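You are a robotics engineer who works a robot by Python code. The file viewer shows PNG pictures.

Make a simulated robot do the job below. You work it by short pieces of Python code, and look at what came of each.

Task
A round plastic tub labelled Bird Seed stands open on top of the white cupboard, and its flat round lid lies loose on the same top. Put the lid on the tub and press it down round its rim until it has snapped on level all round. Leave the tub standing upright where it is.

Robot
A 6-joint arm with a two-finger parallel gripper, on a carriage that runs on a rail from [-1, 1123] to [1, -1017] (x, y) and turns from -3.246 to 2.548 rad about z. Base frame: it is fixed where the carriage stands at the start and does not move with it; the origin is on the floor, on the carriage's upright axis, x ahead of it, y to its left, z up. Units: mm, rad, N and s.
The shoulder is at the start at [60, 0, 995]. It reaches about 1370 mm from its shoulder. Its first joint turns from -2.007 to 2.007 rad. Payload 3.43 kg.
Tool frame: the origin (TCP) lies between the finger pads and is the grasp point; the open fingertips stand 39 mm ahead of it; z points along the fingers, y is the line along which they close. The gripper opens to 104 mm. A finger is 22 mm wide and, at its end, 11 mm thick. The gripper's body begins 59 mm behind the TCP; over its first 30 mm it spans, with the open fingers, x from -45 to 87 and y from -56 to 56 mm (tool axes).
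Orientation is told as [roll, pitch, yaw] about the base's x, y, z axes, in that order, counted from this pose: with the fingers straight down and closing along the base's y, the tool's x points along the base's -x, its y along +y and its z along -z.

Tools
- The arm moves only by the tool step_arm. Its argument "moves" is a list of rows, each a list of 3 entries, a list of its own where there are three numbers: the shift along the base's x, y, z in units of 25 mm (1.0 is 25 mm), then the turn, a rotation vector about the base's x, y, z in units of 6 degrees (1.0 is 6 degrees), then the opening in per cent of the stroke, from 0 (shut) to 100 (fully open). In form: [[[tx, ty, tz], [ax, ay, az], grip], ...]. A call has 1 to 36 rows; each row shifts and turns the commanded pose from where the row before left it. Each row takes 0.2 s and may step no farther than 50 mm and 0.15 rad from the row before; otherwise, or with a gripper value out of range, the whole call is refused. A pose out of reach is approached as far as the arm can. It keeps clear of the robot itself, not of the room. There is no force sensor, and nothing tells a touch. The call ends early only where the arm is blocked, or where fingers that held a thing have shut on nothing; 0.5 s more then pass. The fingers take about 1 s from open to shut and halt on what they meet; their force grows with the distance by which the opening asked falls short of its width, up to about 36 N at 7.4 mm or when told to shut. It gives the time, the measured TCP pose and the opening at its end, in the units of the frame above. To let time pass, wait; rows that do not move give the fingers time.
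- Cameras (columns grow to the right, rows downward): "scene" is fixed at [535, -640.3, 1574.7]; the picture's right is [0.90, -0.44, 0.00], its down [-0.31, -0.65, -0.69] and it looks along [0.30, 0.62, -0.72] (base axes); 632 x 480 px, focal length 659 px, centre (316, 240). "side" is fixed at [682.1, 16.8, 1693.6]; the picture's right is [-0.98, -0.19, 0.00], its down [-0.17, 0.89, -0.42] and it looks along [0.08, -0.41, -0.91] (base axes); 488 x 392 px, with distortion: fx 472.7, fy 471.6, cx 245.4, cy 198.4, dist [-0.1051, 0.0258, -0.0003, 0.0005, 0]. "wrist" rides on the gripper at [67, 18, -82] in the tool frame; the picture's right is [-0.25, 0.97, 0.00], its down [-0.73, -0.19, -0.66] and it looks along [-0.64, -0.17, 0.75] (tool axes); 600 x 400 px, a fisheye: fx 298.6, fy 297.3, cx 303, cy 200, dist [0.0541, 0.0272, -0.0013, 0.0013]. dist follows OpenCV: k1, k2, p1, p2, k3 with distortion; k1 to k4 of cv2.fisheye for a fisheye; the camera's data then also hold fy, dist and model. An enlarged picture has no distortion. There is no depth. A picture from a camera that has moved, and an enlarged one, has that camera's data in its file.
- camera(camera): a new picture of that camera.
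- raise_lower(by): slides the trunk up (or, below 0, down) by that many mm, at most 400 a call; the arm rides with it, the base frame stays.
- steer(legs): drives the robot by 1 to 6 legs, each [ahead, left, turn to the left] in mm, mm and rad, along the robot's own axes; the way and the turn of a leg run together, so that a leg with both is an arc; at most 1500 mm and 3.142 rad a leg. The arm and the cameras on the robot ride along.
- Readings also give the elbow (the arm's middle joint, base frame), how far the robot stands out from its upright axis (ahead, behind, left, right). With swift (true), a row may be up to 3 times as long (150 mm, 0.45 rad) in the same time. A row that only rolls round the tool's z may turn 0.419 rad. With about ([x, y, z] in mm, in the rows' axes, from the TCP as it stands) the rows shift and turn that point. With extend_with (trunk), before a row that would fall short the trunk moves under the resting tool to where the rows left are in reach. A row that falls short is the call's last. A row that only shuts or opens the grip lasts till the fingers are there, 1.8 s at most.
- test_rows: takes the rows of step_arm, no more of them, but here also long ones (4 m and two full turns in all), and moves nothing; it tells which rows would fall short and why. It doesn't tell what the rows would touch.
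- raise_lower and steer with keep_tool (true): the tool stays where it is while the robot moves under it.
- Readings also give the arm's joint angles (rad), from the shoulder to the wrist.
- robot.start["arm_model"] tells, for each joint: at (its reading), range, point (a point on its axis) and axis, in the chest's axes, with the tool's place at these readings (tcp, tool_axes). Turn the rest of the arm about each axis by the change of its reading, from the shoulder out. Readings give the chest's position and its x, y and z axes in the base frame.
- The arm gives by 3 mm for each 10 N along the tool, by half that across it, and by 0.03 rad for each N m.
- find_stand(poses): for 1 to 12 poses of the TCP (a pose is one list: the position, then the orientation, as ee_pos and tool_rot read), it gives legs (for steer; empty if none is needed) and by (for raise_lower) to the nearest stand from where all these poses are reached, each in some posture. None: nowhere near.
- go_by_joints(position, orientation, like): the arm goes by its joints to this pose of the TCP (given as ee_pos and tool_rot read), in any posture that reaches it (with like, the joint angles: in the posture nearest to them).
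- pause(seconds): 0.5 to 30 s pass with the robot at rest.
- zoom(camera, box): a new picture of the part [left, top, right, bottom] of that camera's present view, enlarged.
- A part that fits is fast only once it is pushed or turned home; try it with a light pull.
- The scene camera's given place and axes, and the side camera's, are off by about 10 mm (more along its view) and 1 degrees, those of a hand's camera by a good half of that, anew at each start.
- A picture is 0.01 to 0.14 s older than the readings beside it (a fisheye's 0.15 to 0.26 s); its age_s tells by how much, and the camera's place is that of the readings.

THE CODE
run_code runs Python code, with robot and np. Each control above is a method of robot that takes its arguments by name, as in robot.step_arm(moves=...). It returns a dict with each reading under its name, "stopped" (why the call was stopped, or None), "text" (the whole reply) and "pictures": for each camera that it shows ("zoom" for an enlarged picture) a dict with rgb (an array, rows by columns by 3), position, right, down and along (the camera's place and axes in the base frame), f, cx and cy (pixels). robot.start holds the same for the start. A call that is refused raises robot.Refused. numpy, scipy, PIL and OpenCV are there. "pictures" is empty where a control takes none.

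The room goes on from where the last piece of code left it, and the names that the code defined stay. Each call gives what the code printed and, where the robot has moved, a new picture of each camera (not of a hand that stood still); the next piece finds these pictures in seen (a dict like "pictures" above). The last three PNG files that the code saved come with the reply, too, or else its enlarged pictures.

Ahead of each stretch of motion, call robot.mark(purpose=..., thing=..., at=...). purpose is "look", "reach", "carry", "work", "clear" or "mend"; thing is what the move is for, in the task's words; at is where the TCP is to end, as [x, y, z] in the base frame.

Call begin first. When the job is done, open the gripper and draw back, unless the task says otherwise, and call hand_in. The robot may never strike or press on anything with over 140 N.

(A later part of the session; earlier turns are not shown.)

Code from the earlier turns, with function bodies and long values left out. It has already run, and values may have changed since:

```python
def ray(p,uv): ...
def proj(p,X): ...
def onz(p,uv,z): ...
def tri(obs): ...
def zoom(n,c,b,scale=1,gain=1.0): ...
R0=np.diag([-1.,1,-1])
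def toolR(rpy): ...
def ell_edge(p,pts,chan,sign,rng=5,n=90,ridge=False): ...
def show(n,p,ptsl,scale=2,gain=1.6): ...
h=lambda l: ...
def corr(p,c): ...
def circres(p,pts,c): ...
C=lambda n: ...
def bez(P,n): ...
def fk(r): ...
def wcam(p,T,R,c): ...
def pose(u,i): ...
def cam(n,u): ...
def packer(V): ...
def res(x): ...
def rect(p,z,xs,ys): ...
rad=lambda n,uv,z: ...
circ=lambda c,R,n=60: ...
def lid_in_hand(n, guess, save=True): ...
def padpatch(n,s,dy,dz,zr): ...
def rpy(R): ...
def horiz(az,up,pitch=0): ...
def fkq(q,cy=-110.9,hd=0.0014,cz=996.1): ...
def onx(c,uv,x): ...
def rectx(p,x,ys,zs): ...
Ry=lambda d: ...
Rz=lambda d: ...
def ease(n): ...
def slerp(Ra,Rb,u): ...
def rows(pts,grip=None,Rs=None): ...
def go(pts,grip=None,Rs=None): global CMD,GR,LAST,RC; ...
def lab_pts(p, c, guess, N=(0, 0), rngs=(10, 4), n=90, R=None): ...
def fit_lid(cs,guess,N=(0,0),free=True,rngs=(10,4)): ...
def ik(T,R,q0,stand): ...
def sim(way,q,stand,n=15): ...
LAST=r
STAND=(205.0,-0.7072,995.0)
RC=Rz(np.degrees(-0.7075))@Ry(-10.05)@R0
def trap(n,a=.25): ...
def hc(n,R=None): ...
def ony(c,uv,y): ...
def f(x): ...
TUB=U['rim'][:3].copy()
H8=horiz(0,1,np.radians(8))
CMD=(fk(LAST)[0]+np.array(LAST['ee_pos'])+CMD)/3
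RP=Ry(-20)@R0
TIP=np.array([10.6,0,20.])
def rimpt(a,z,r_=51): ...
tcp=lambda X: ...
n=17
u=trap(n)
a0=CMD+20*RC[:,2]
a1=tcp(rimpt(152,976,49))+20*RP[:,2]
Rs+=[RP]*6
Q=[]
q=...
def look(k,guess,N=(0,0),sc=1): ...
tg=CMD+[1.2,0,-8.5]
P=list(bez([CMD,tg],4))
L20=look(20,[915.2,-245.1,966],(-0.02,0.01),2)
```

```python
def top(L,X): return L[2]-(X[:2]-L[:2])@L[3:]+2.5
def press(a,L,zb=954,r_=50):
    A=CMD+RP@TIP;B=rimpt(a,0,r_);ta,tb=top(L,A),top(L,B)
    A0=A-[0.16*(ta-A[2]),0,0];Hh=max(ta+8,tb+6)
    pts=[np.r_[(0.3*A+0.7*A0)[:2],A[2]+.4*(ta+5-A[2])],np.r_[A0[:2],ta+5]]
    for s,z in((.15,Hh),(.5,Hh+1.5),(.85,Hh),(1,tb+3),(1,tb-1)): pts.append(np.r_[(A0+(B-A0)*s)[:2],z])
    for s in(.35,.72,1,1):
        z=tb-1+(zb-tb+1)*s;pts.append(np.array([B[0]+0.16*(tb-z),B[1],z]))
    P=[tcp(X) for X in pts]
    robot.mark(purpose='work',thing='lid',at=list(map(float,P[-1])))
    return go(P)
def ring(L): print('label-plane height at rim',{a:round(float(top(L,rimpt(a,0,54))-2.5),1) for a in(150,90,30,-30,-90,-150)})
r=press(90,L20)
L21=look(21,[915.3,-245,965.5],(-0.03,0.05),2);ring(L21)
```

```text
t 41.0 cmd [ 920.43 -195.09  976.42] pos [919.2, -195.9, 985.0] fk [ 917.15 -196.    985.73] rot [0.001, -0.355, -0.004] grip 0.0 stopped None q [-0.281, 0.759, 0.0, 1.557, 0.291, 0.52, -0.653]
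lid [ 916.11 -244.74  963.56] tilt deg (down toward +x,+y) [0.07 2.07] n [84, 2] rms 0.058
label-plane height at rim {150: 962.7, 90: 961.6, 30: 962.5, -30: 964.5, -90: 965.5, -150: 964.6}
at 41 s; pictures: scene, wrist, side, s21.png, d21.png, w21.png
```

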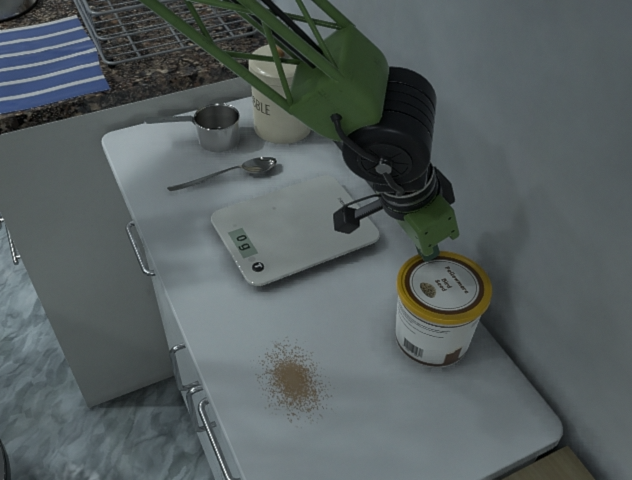

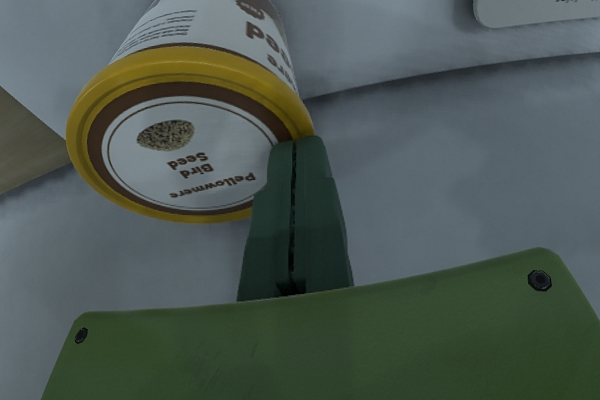

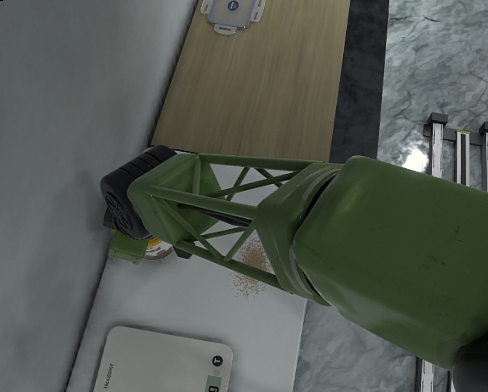

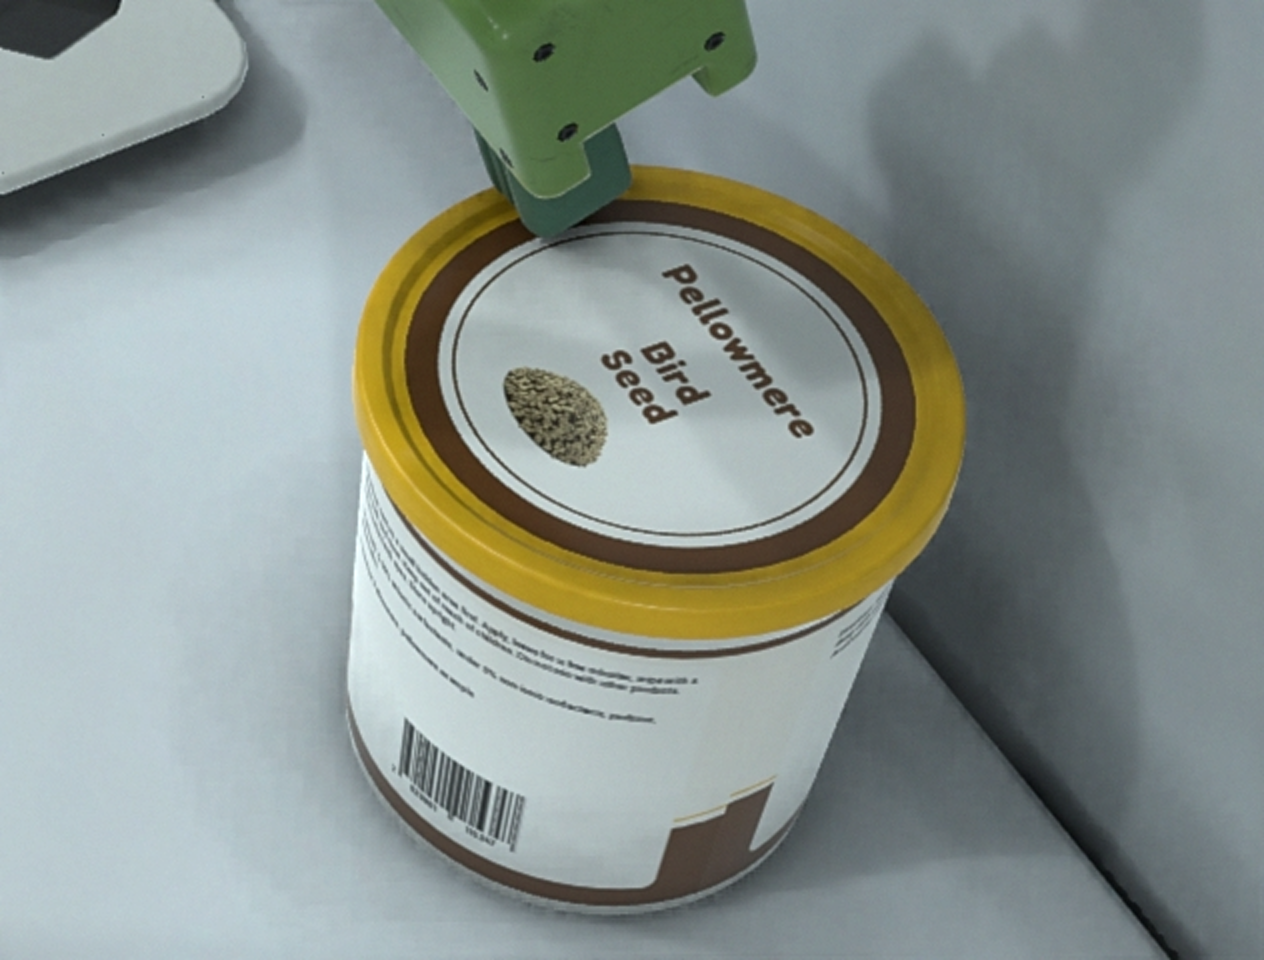

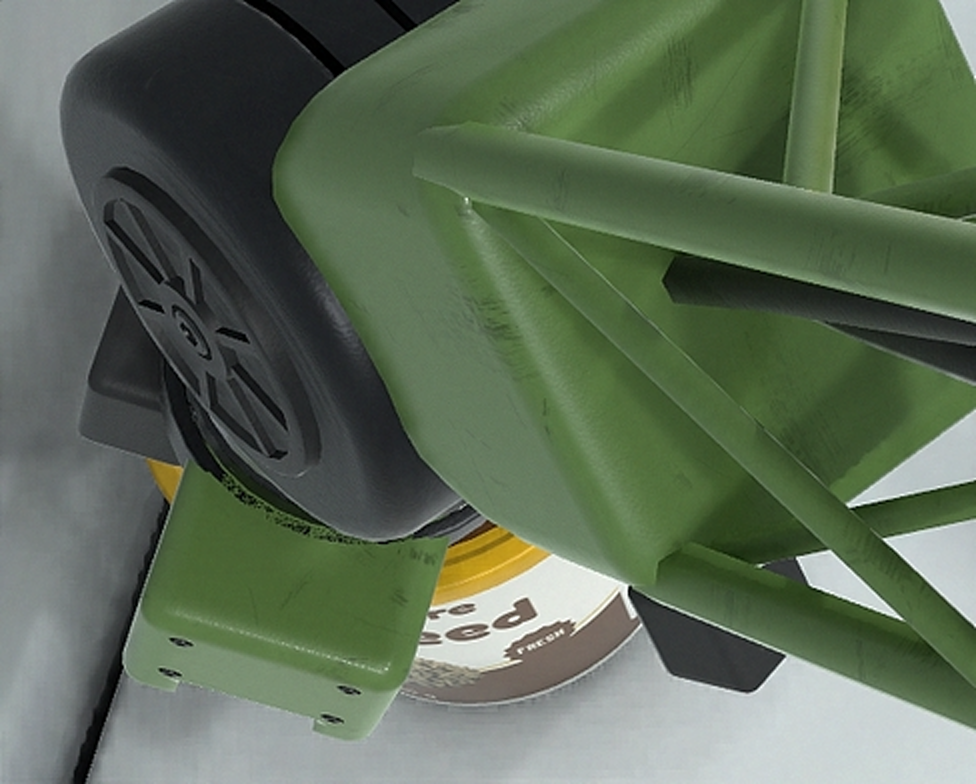

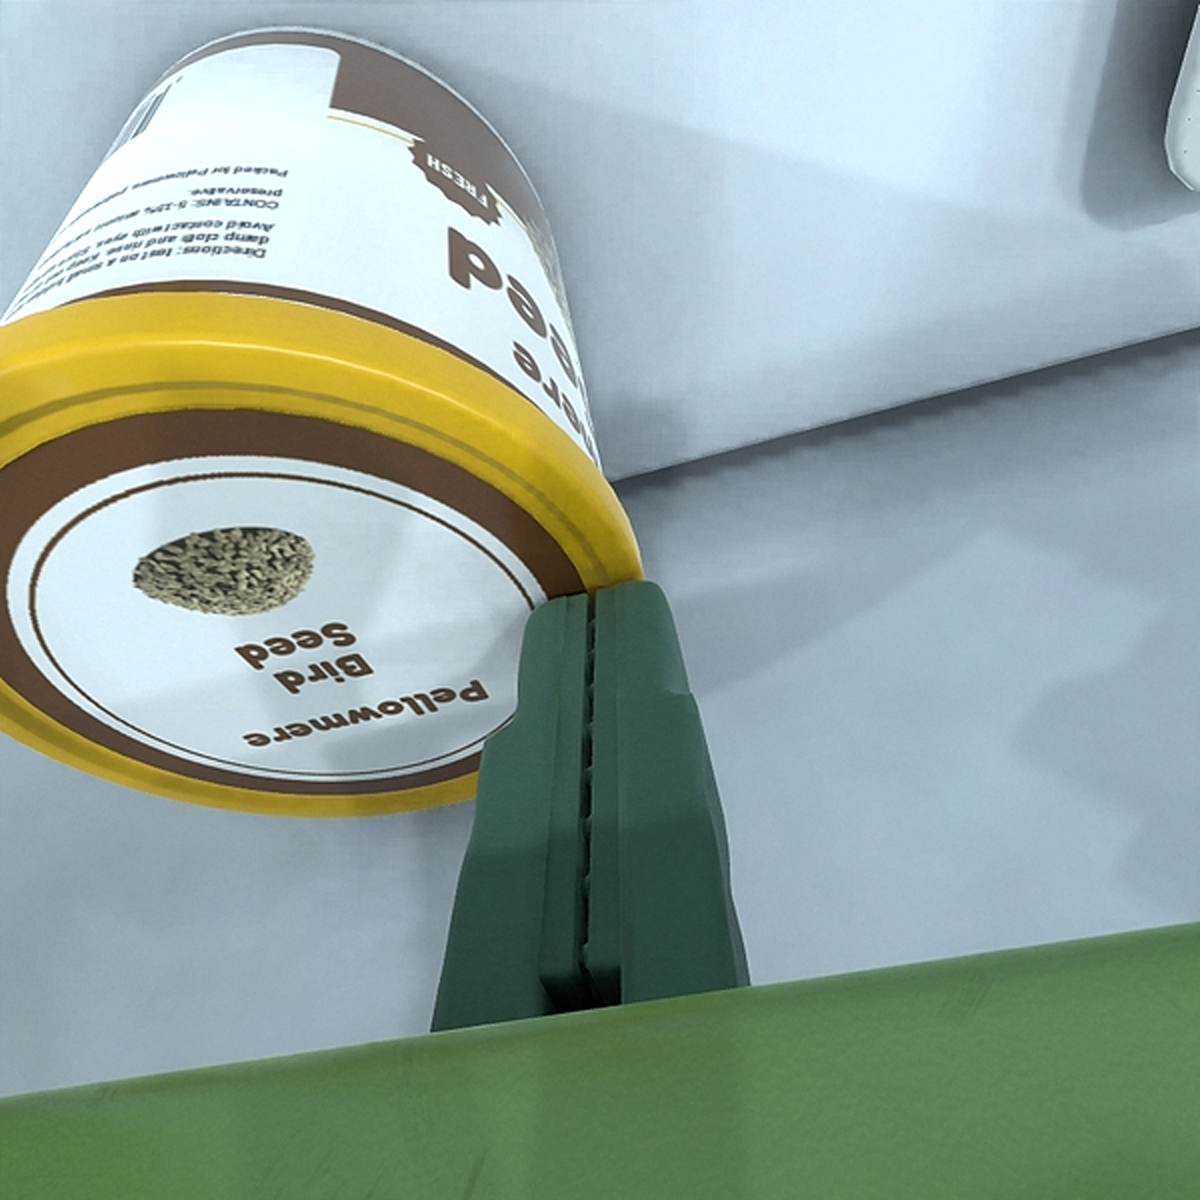

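```python
r=press(30,L21)
L22=look(22,[915.3,-245,963],(0,0.01),1);ring(L22)
assert np.linalg.norm(L22[:2]-TUB[:2])<4 and r['stopped'] is None
r=press(-30,L22)
L23=look(23,[915.3,-245,962.5],(0,0.0),2);ring(L23)
```

```text
t 43.3 cmd [ 963.49 -220.09  976.42] pos [961.6, -219.4, 986.6] fk [ 961.85 -219.27  985.43] rot [0.002, -0.352, -0.004] grip 0.0 stopped None q [-0.278, 0.822, 0.0, 1.408, 0.255, 0.606, -0.614]
lid [ 916.07 -244.98  965.46] tilt deg (down toward +x,+y) [3.47 2.12] n [88, 20] rms 0.062
label-plane height at rim {150: 967.3, 90: 963.5, 30: 961.7, -30: 963.7, -90: 967.5, -150: 969.3}
t 45.7 cmd [ 963.68 -270.09  976.42] pos [962.0, -272.4, 985.9] fk [ 961.62 -273.05  985.27] rot [0.002, -0.352, -0.004] grip 0.0 stopped None q [-0.227, 0.853, 0.0, 1.335, 0.264, 0.656, -0.661]
lid [ 918.01 -246.11  965.66] tilt deg (down toward +x,+y) [ 4.08 -2.16] n [72, 62] rms 0.057
label-plane height at rim {150: 970.2, 90: 967.9, 30: 963.6, -30: 961.5, -90: 963.9, -150: 968.2}
at 46 s; pictures: scene, wrist, side, s23.png, d23.png, w23.png
```

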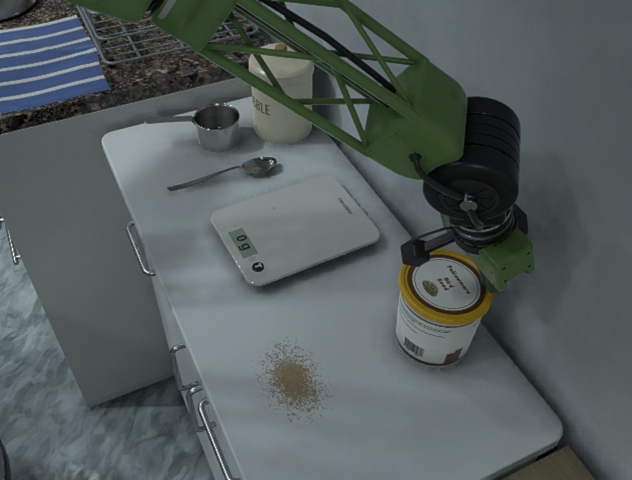

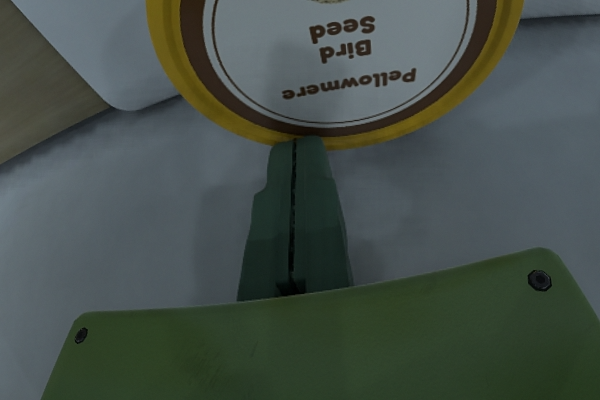

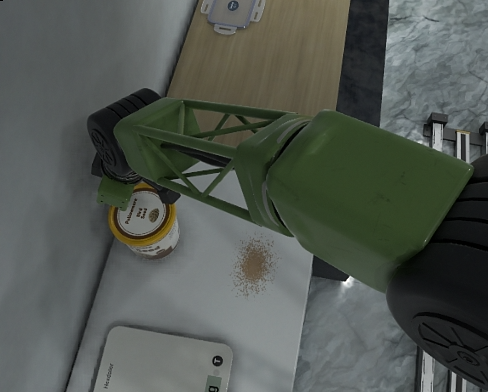

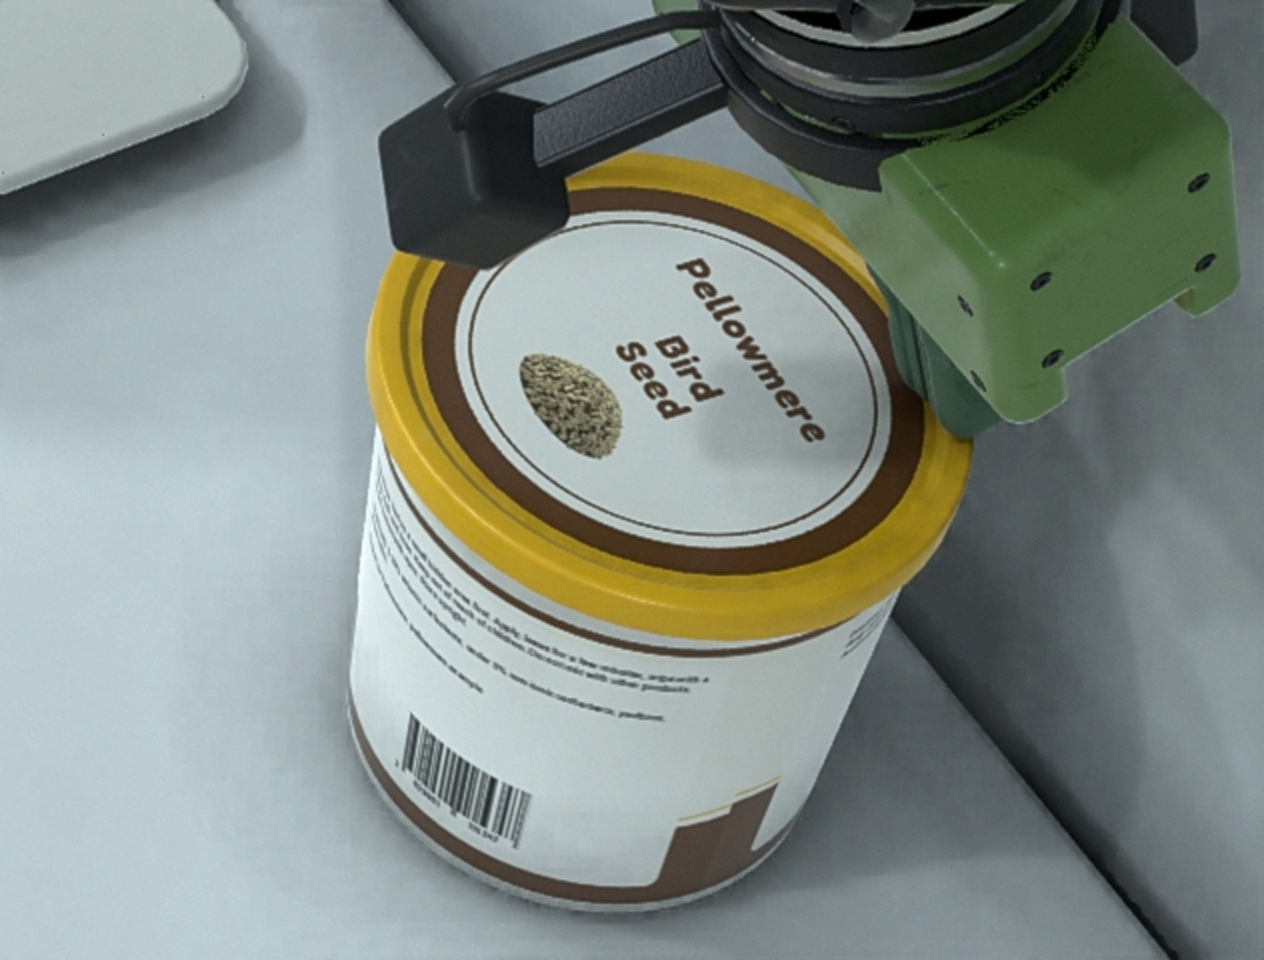

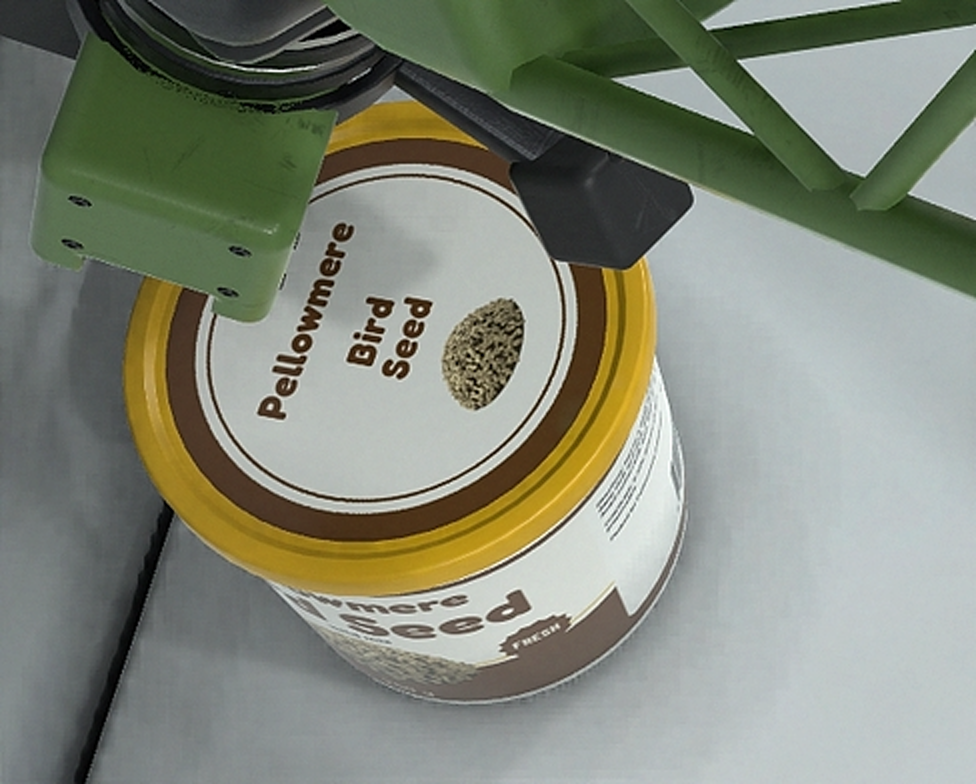

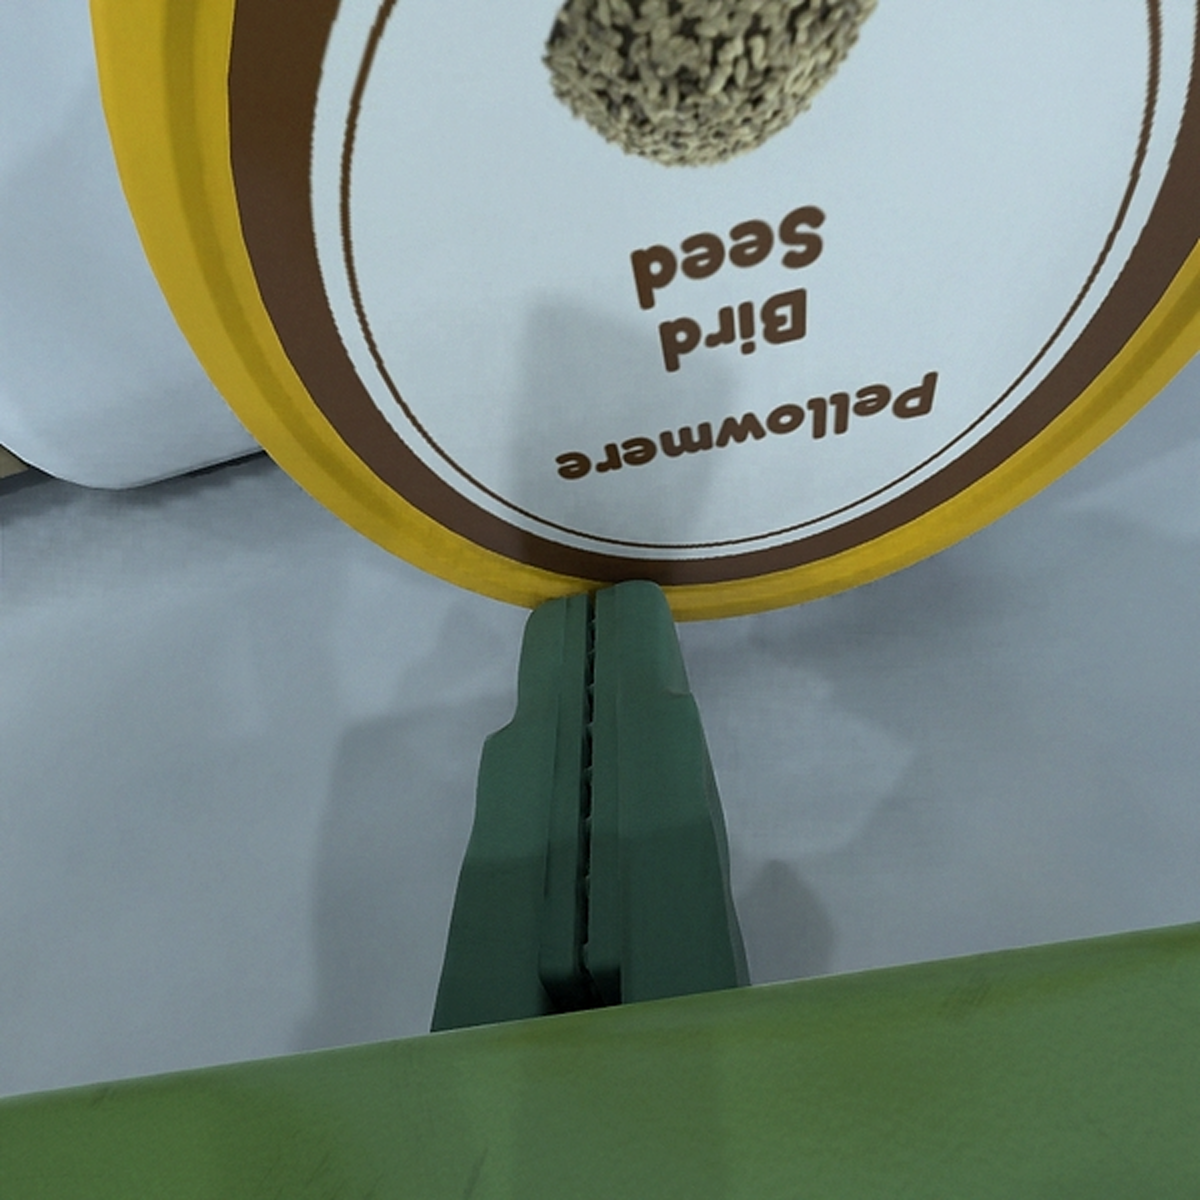

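```python
A=CMD+RP@TIP
P=[tcp(X) for X in (A+[-1,0,6],A+[-1.7,0,14],A+[-5,-1,20],A+[-9,-3,22],A+[-9,-3,22])]
robot.mark(purpose='work',thing='lid',at=list(map(float,P[-1])))
r=go(P)
L24=look(24,[915.5,-245.2,964],(0.03,-0.015),2);ring(L24)
```

```text
t 47.1 cmd [ 954.68 -273.09  998.42] pos [953.9, -271.9, 998.8] fk [ 953.15 -273.24  999.51] rot [0.003, -0.35, -0.003] grip 0.0 stopped None q [-0.222, 0.831, 0.0, 1.349, 0.264, 0.668, -0.667]
lid [ 915.95 -244.99  963.68] tilt deg (down toward +x,+y) [ 0.15 -0.03] n [79, 73] rms 0.066
label-plane height at rim {150: 963.8, 90: 963.7, 30: 963.6, -30: 963.5, -90: 963.6, -150: 963.8}
at 47 s; pictures: scene, wrist, side, s24.png, d24.png, w24.png
```

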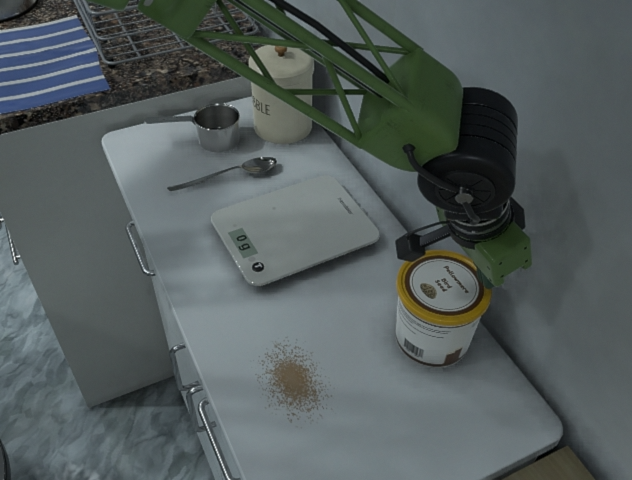

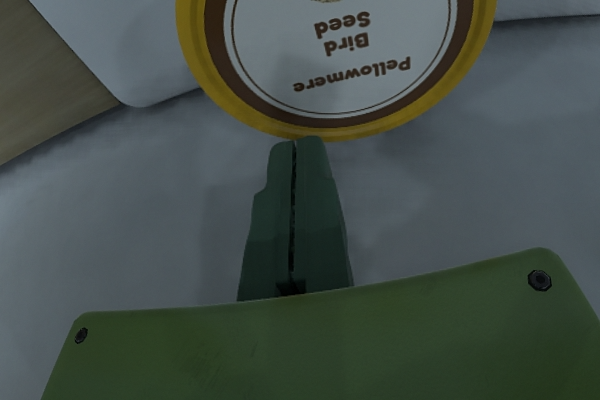

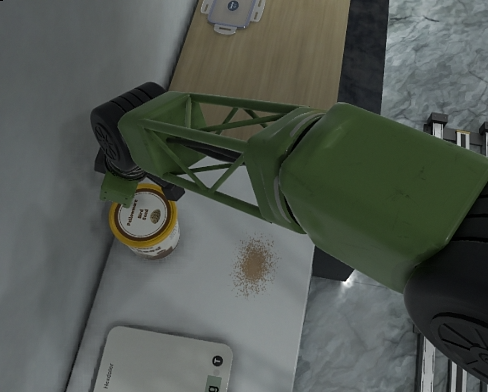

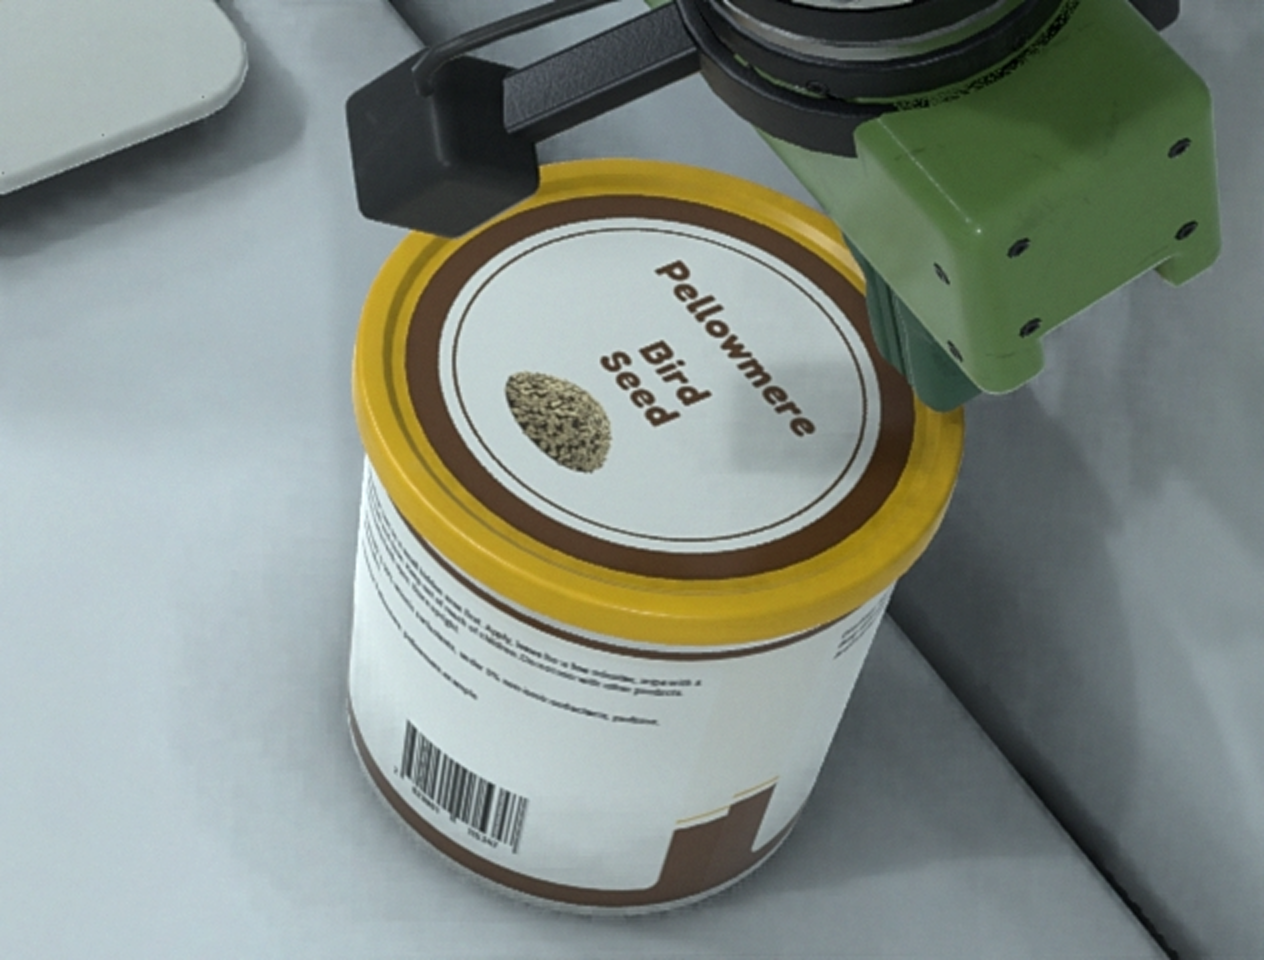

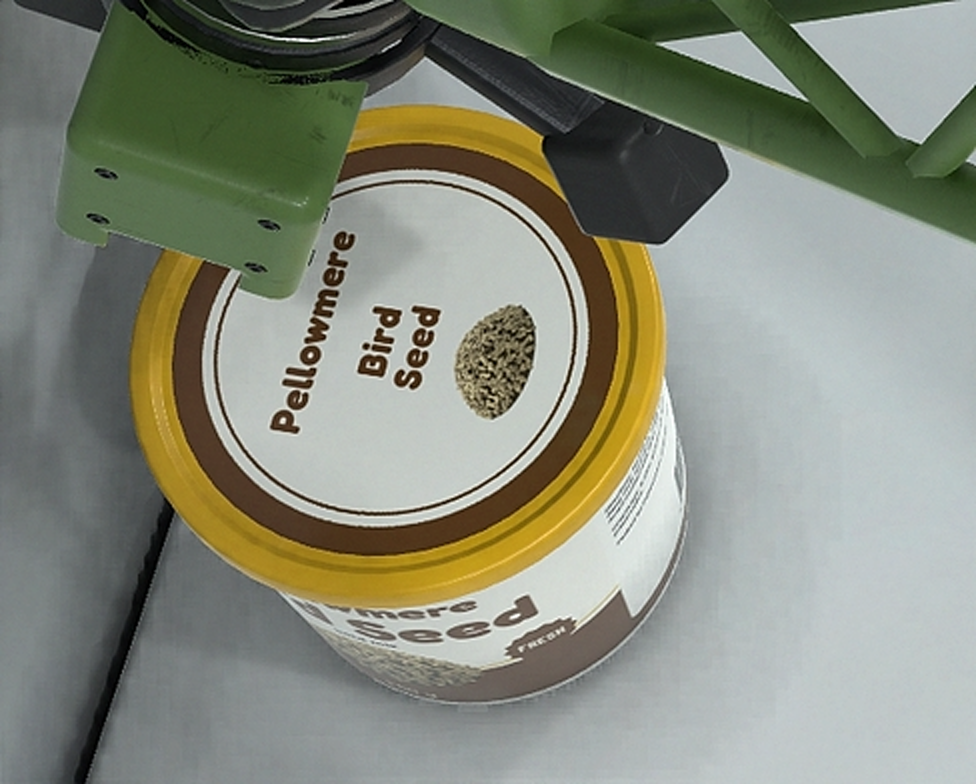

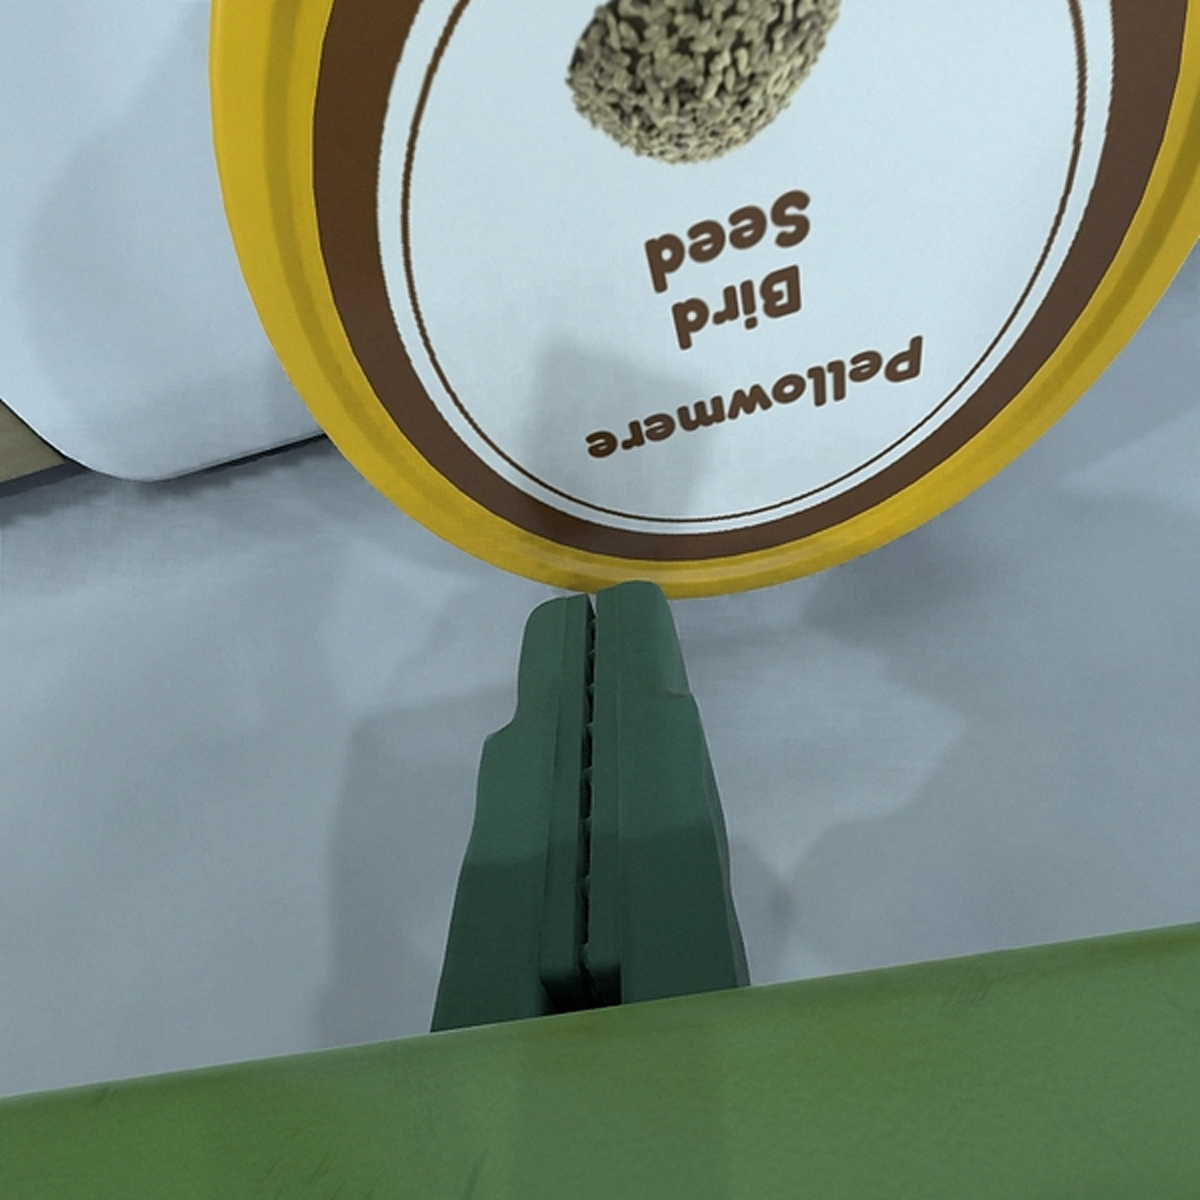

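```python
CMD=(fk(LAST)[0]+np.array(LAST['ee_pos'])+CMD)/3
cx,cy=915.8,-245.0;TL=36.7
n=7;P=list(bez([CMD,[945,-266,1018],[cx,cy,1022],[cx,cy,969+TL]],n));Rs=slerp(RC,R0,ease(n))
P+=[np.array([cx,cy,z+TL]) for z in(965.5,962,957.5,953,949.5,949.5,949.5)];Rs+=[R0]*7
robot.mark(purpose='work',thing='lid',at=list(map(float,P[-1])))
r=go(P,[10,30,55,75]+[88.5]*(len(P)-4),Rs)
L25=look(25,[915.8,-245,962.5],(0,0),2);ring(L25)
```

```text
t 49.9 cmd [ 915.8 -245.   986.2] pos [915.0, -248.0, 1001.3] fk [ 916.29 -246.37 1001.04] rot [0.001, -0.003, -0.002] grip 91.6 stopped None q [-0.264, 0.85, 0.0, 1.274, 0.002, 1.014, -0.443]
lid [ 915.95 -245.21  962.35] tilt deg (down toward +x,+y) [ 0.04 -0.02] n [50, 24] rms 0.046
label-plane height at rim {150: 962.4, 90: 962.4, 30: 962.3, -30: 962.3, -90: 962.3, -150: 962.4}
at 50 s; pictures: scene, wrist, side, s25.png, d25.png, w25.png
```

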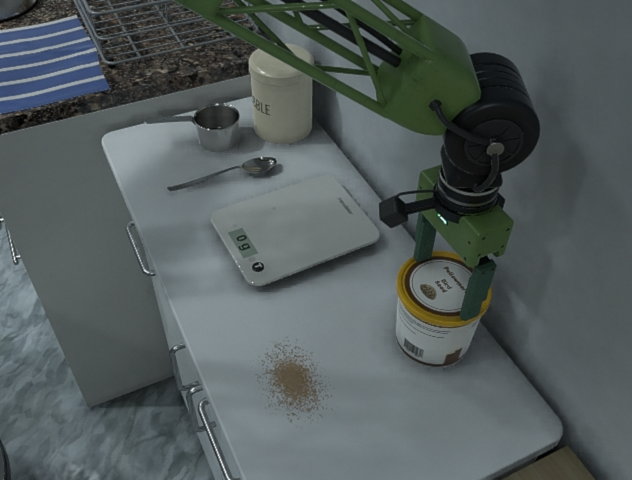

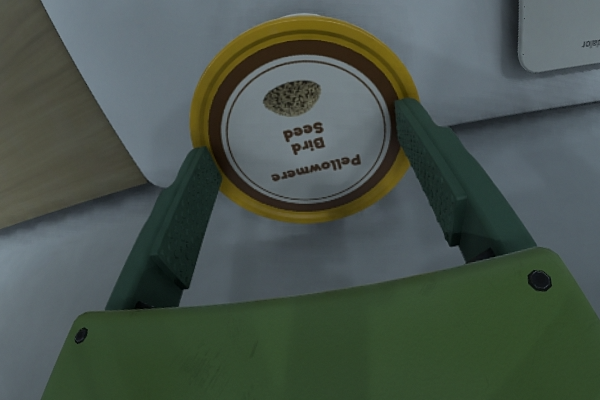

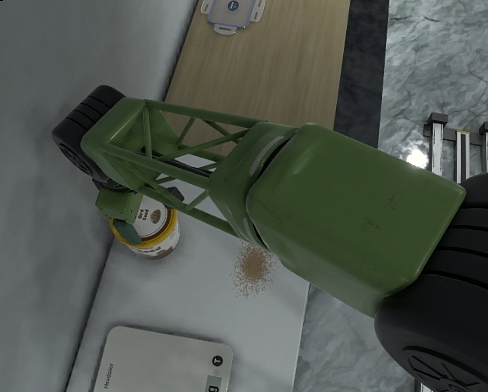

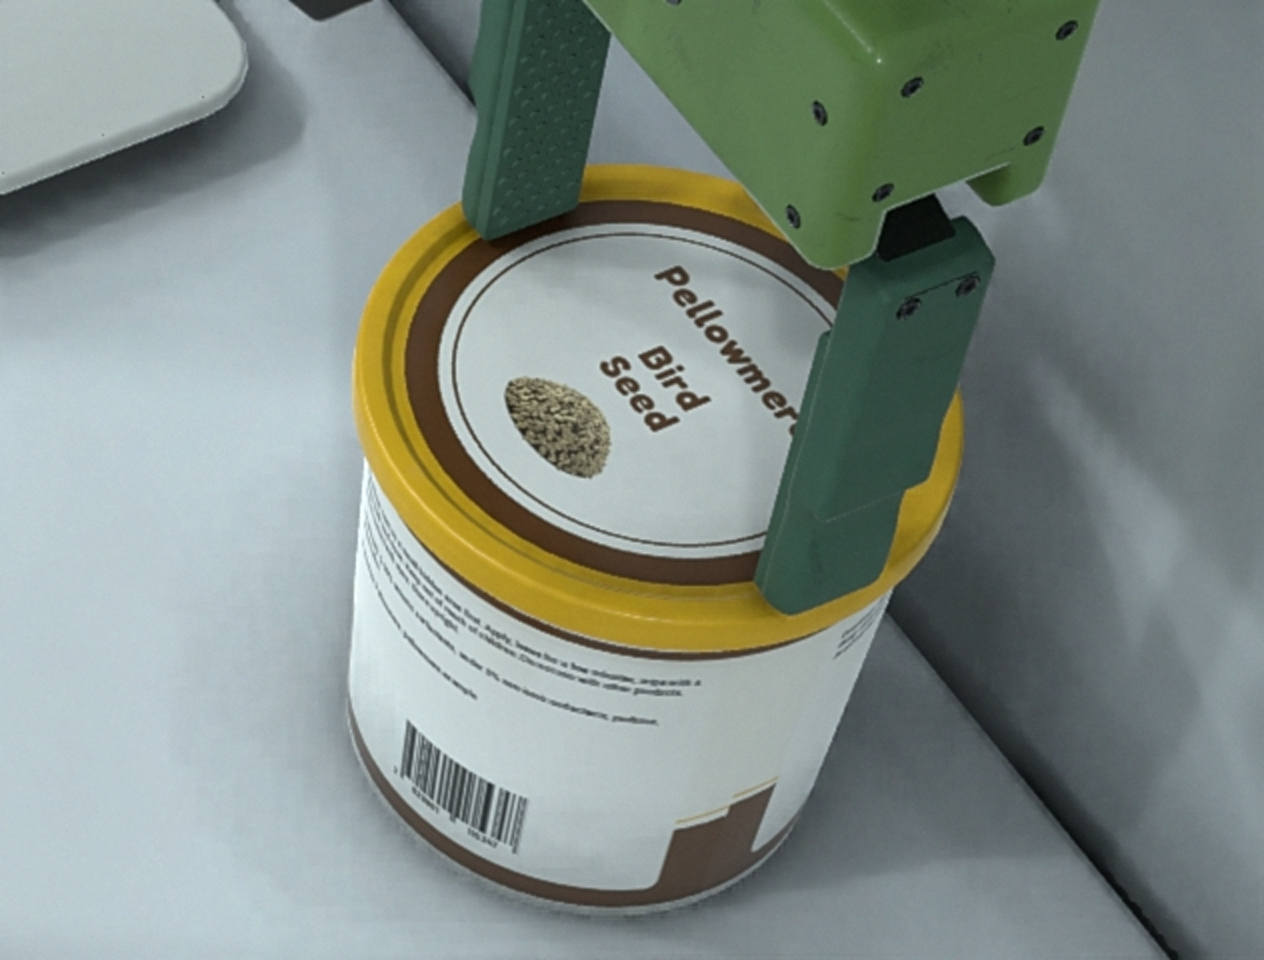

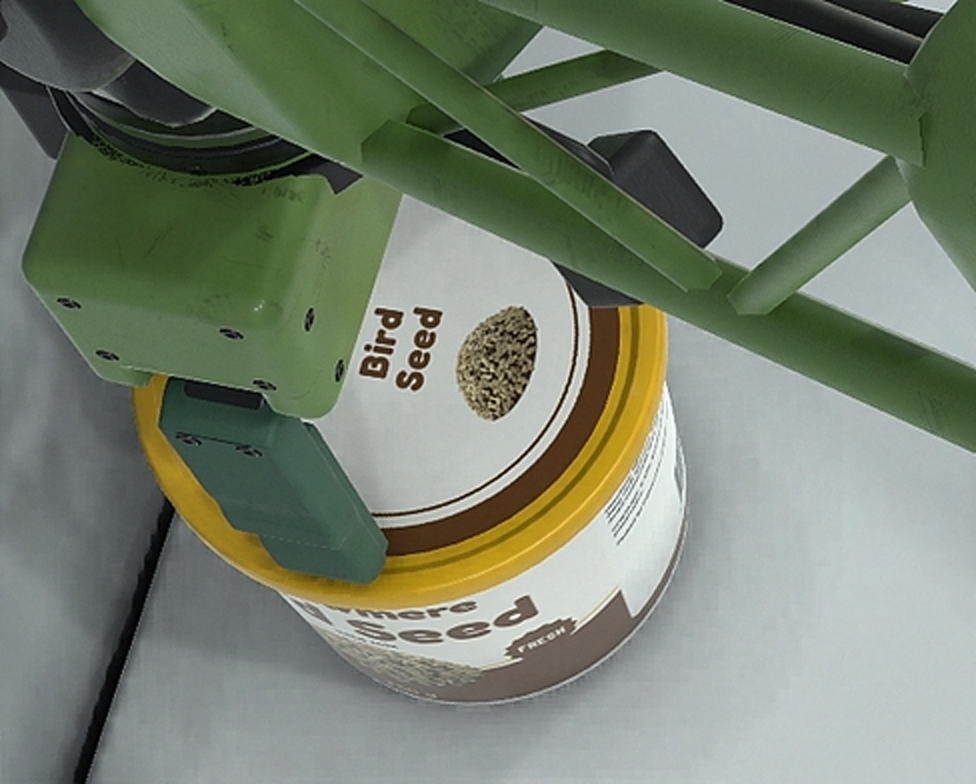

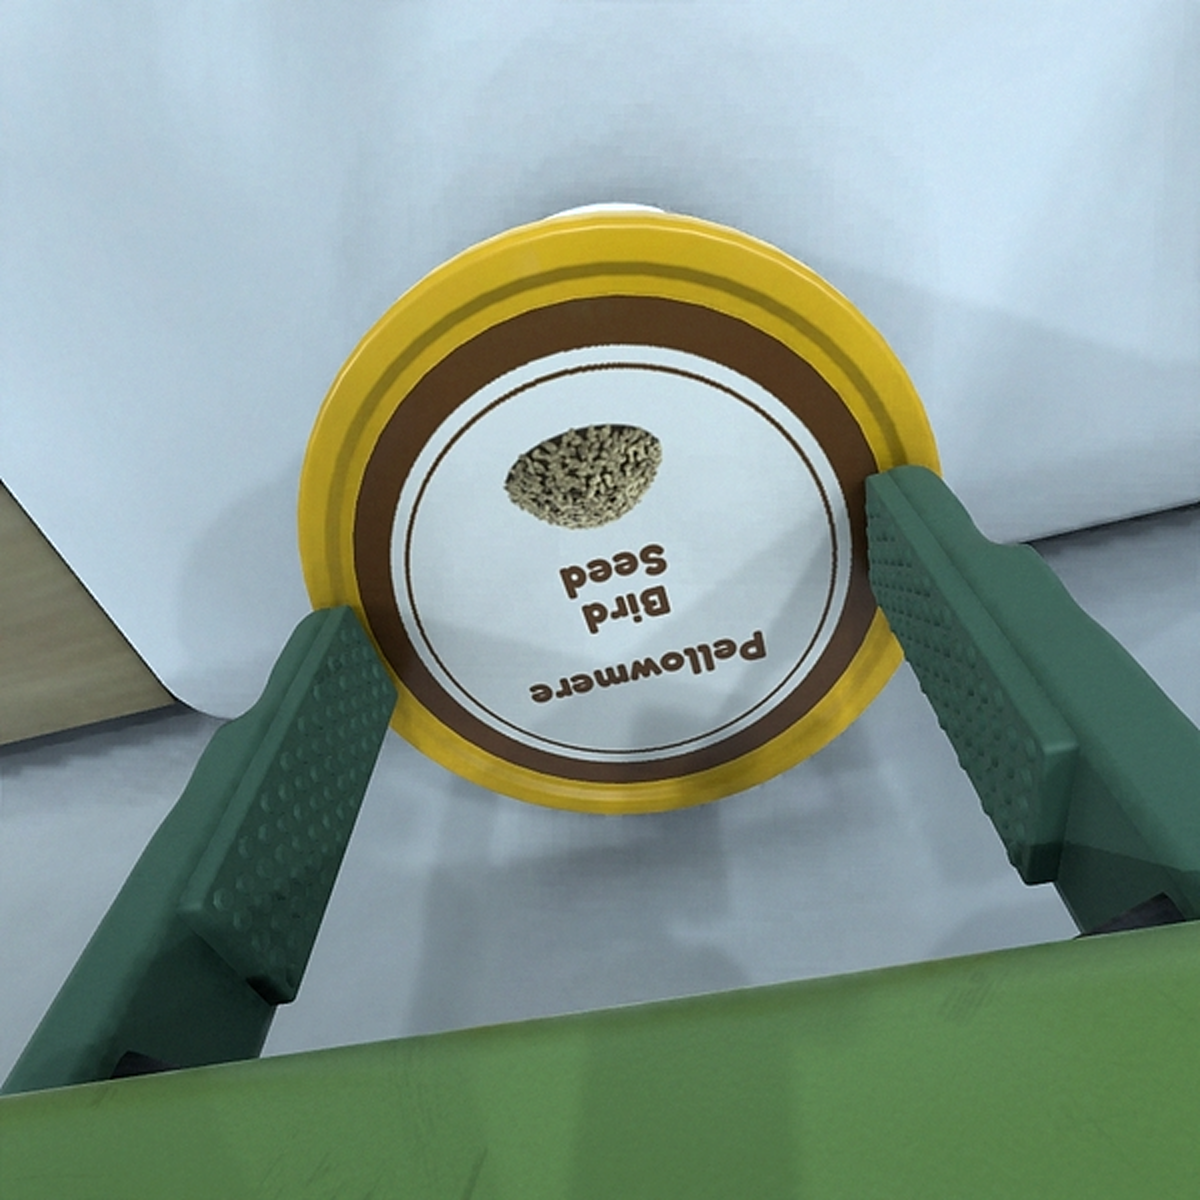

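```python
tg=CMD+[0,0,-6.5]
robot.mark(purpose='work',thing='lid',at=list(map(float,tg)))
P=list(bez([CMD,tg],3));r=go(P+[P[-1]])
L26=look(26,L25[:3],(0,0),1);ring(L26)
```

```text
t 50.8 cmd [ 915.8 -245.   979.7] pos [914.7, -247.9, 1001.2] fk [ 915.45 -245.89  999.93] rot [0.0, -0.009, -0.002] grip 91.6 stopped None q [-0.264, 0.85, 0.0, 1.278, 0.002, 1.009, -0.443]
lid [ 915.87 -245.12  962.33] tilt deg (down toward +x,+y) [0. 0.] n [50, 24] rms 0.052
label-plane height at rim {150: 962.3, 90: 962.3, 30: 962.3, -30: 962.3, -90: 962.3, -150: 962.3}
at 51 s; pictures: scene, wrist, side, s26.png, d26.png, w26.png
```

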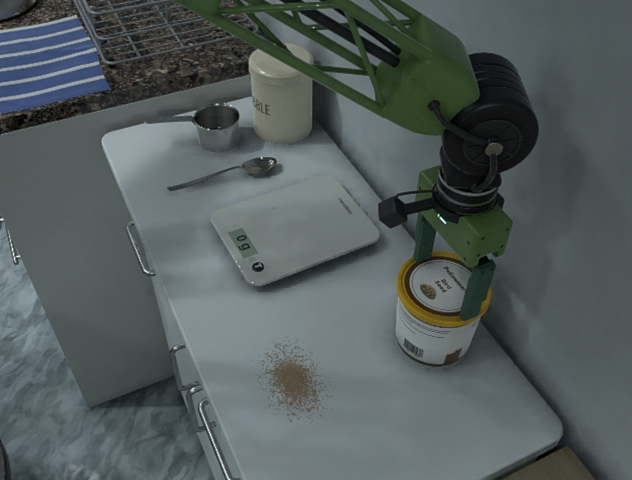

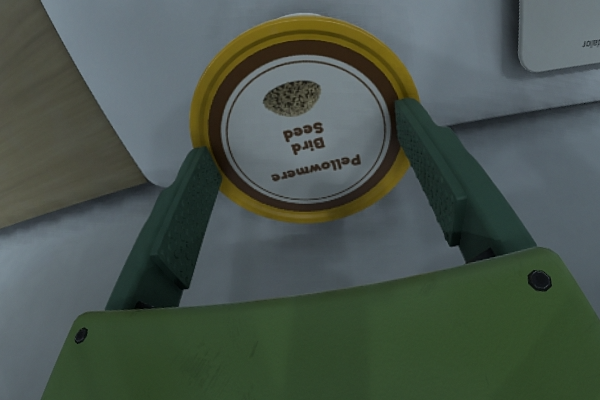

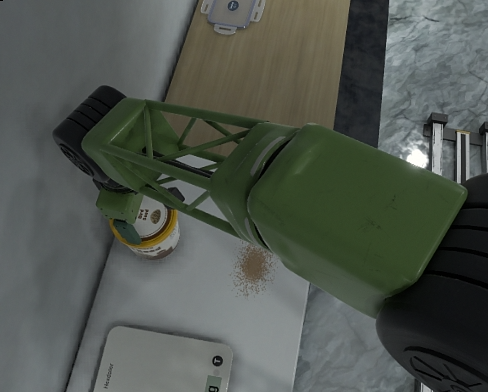

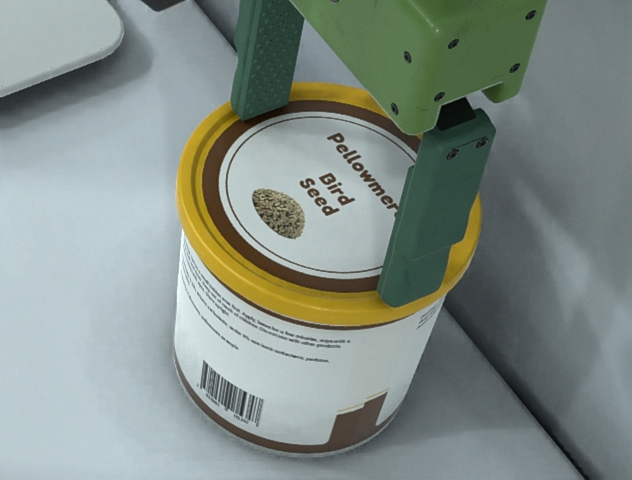

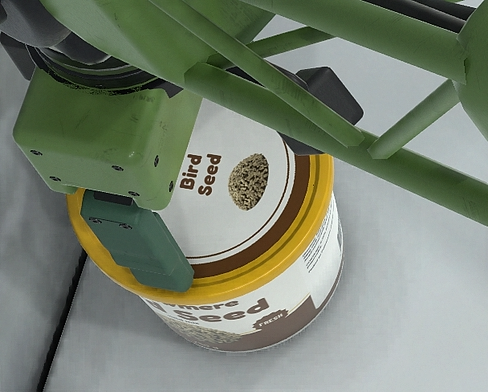

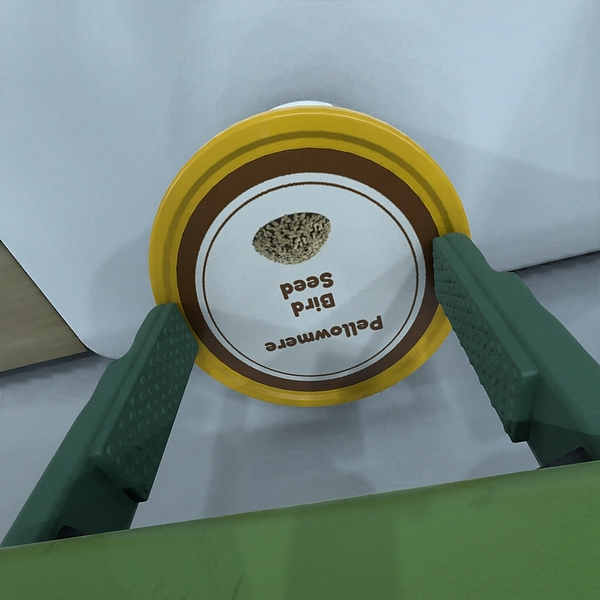

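```python
P=[np.array([cx,cy+.6,z]) for z in(986,996,1005,1009,1011,1012,1012,1012,1011,1009,1008)]
Rs=[Rz(a)@R0 for a in(0,0,0,-3,-13,-30,-50,-69,-83,-90,-90)]
robot.mark(purpose='work',thing='lid',at=[cx,cy,985.])
r=go(P,None,Rs)
L27=look(27,L25[:3],(0,0),2);ring(L27)
```

```text
Traceback (most recent call last):
  File "code44", line 5, in <module>
    r=go(P,None,Rs)
  File "code23", line 19, in go
    r=robot.step_arm(moves=m);CMD=np.array(pts[-1],float);GR=m[-1][2];LAST=r
Refused: row 5 steps farther than a row can; nothing moved
at 51 s; pictures: scene, wrist, side
```

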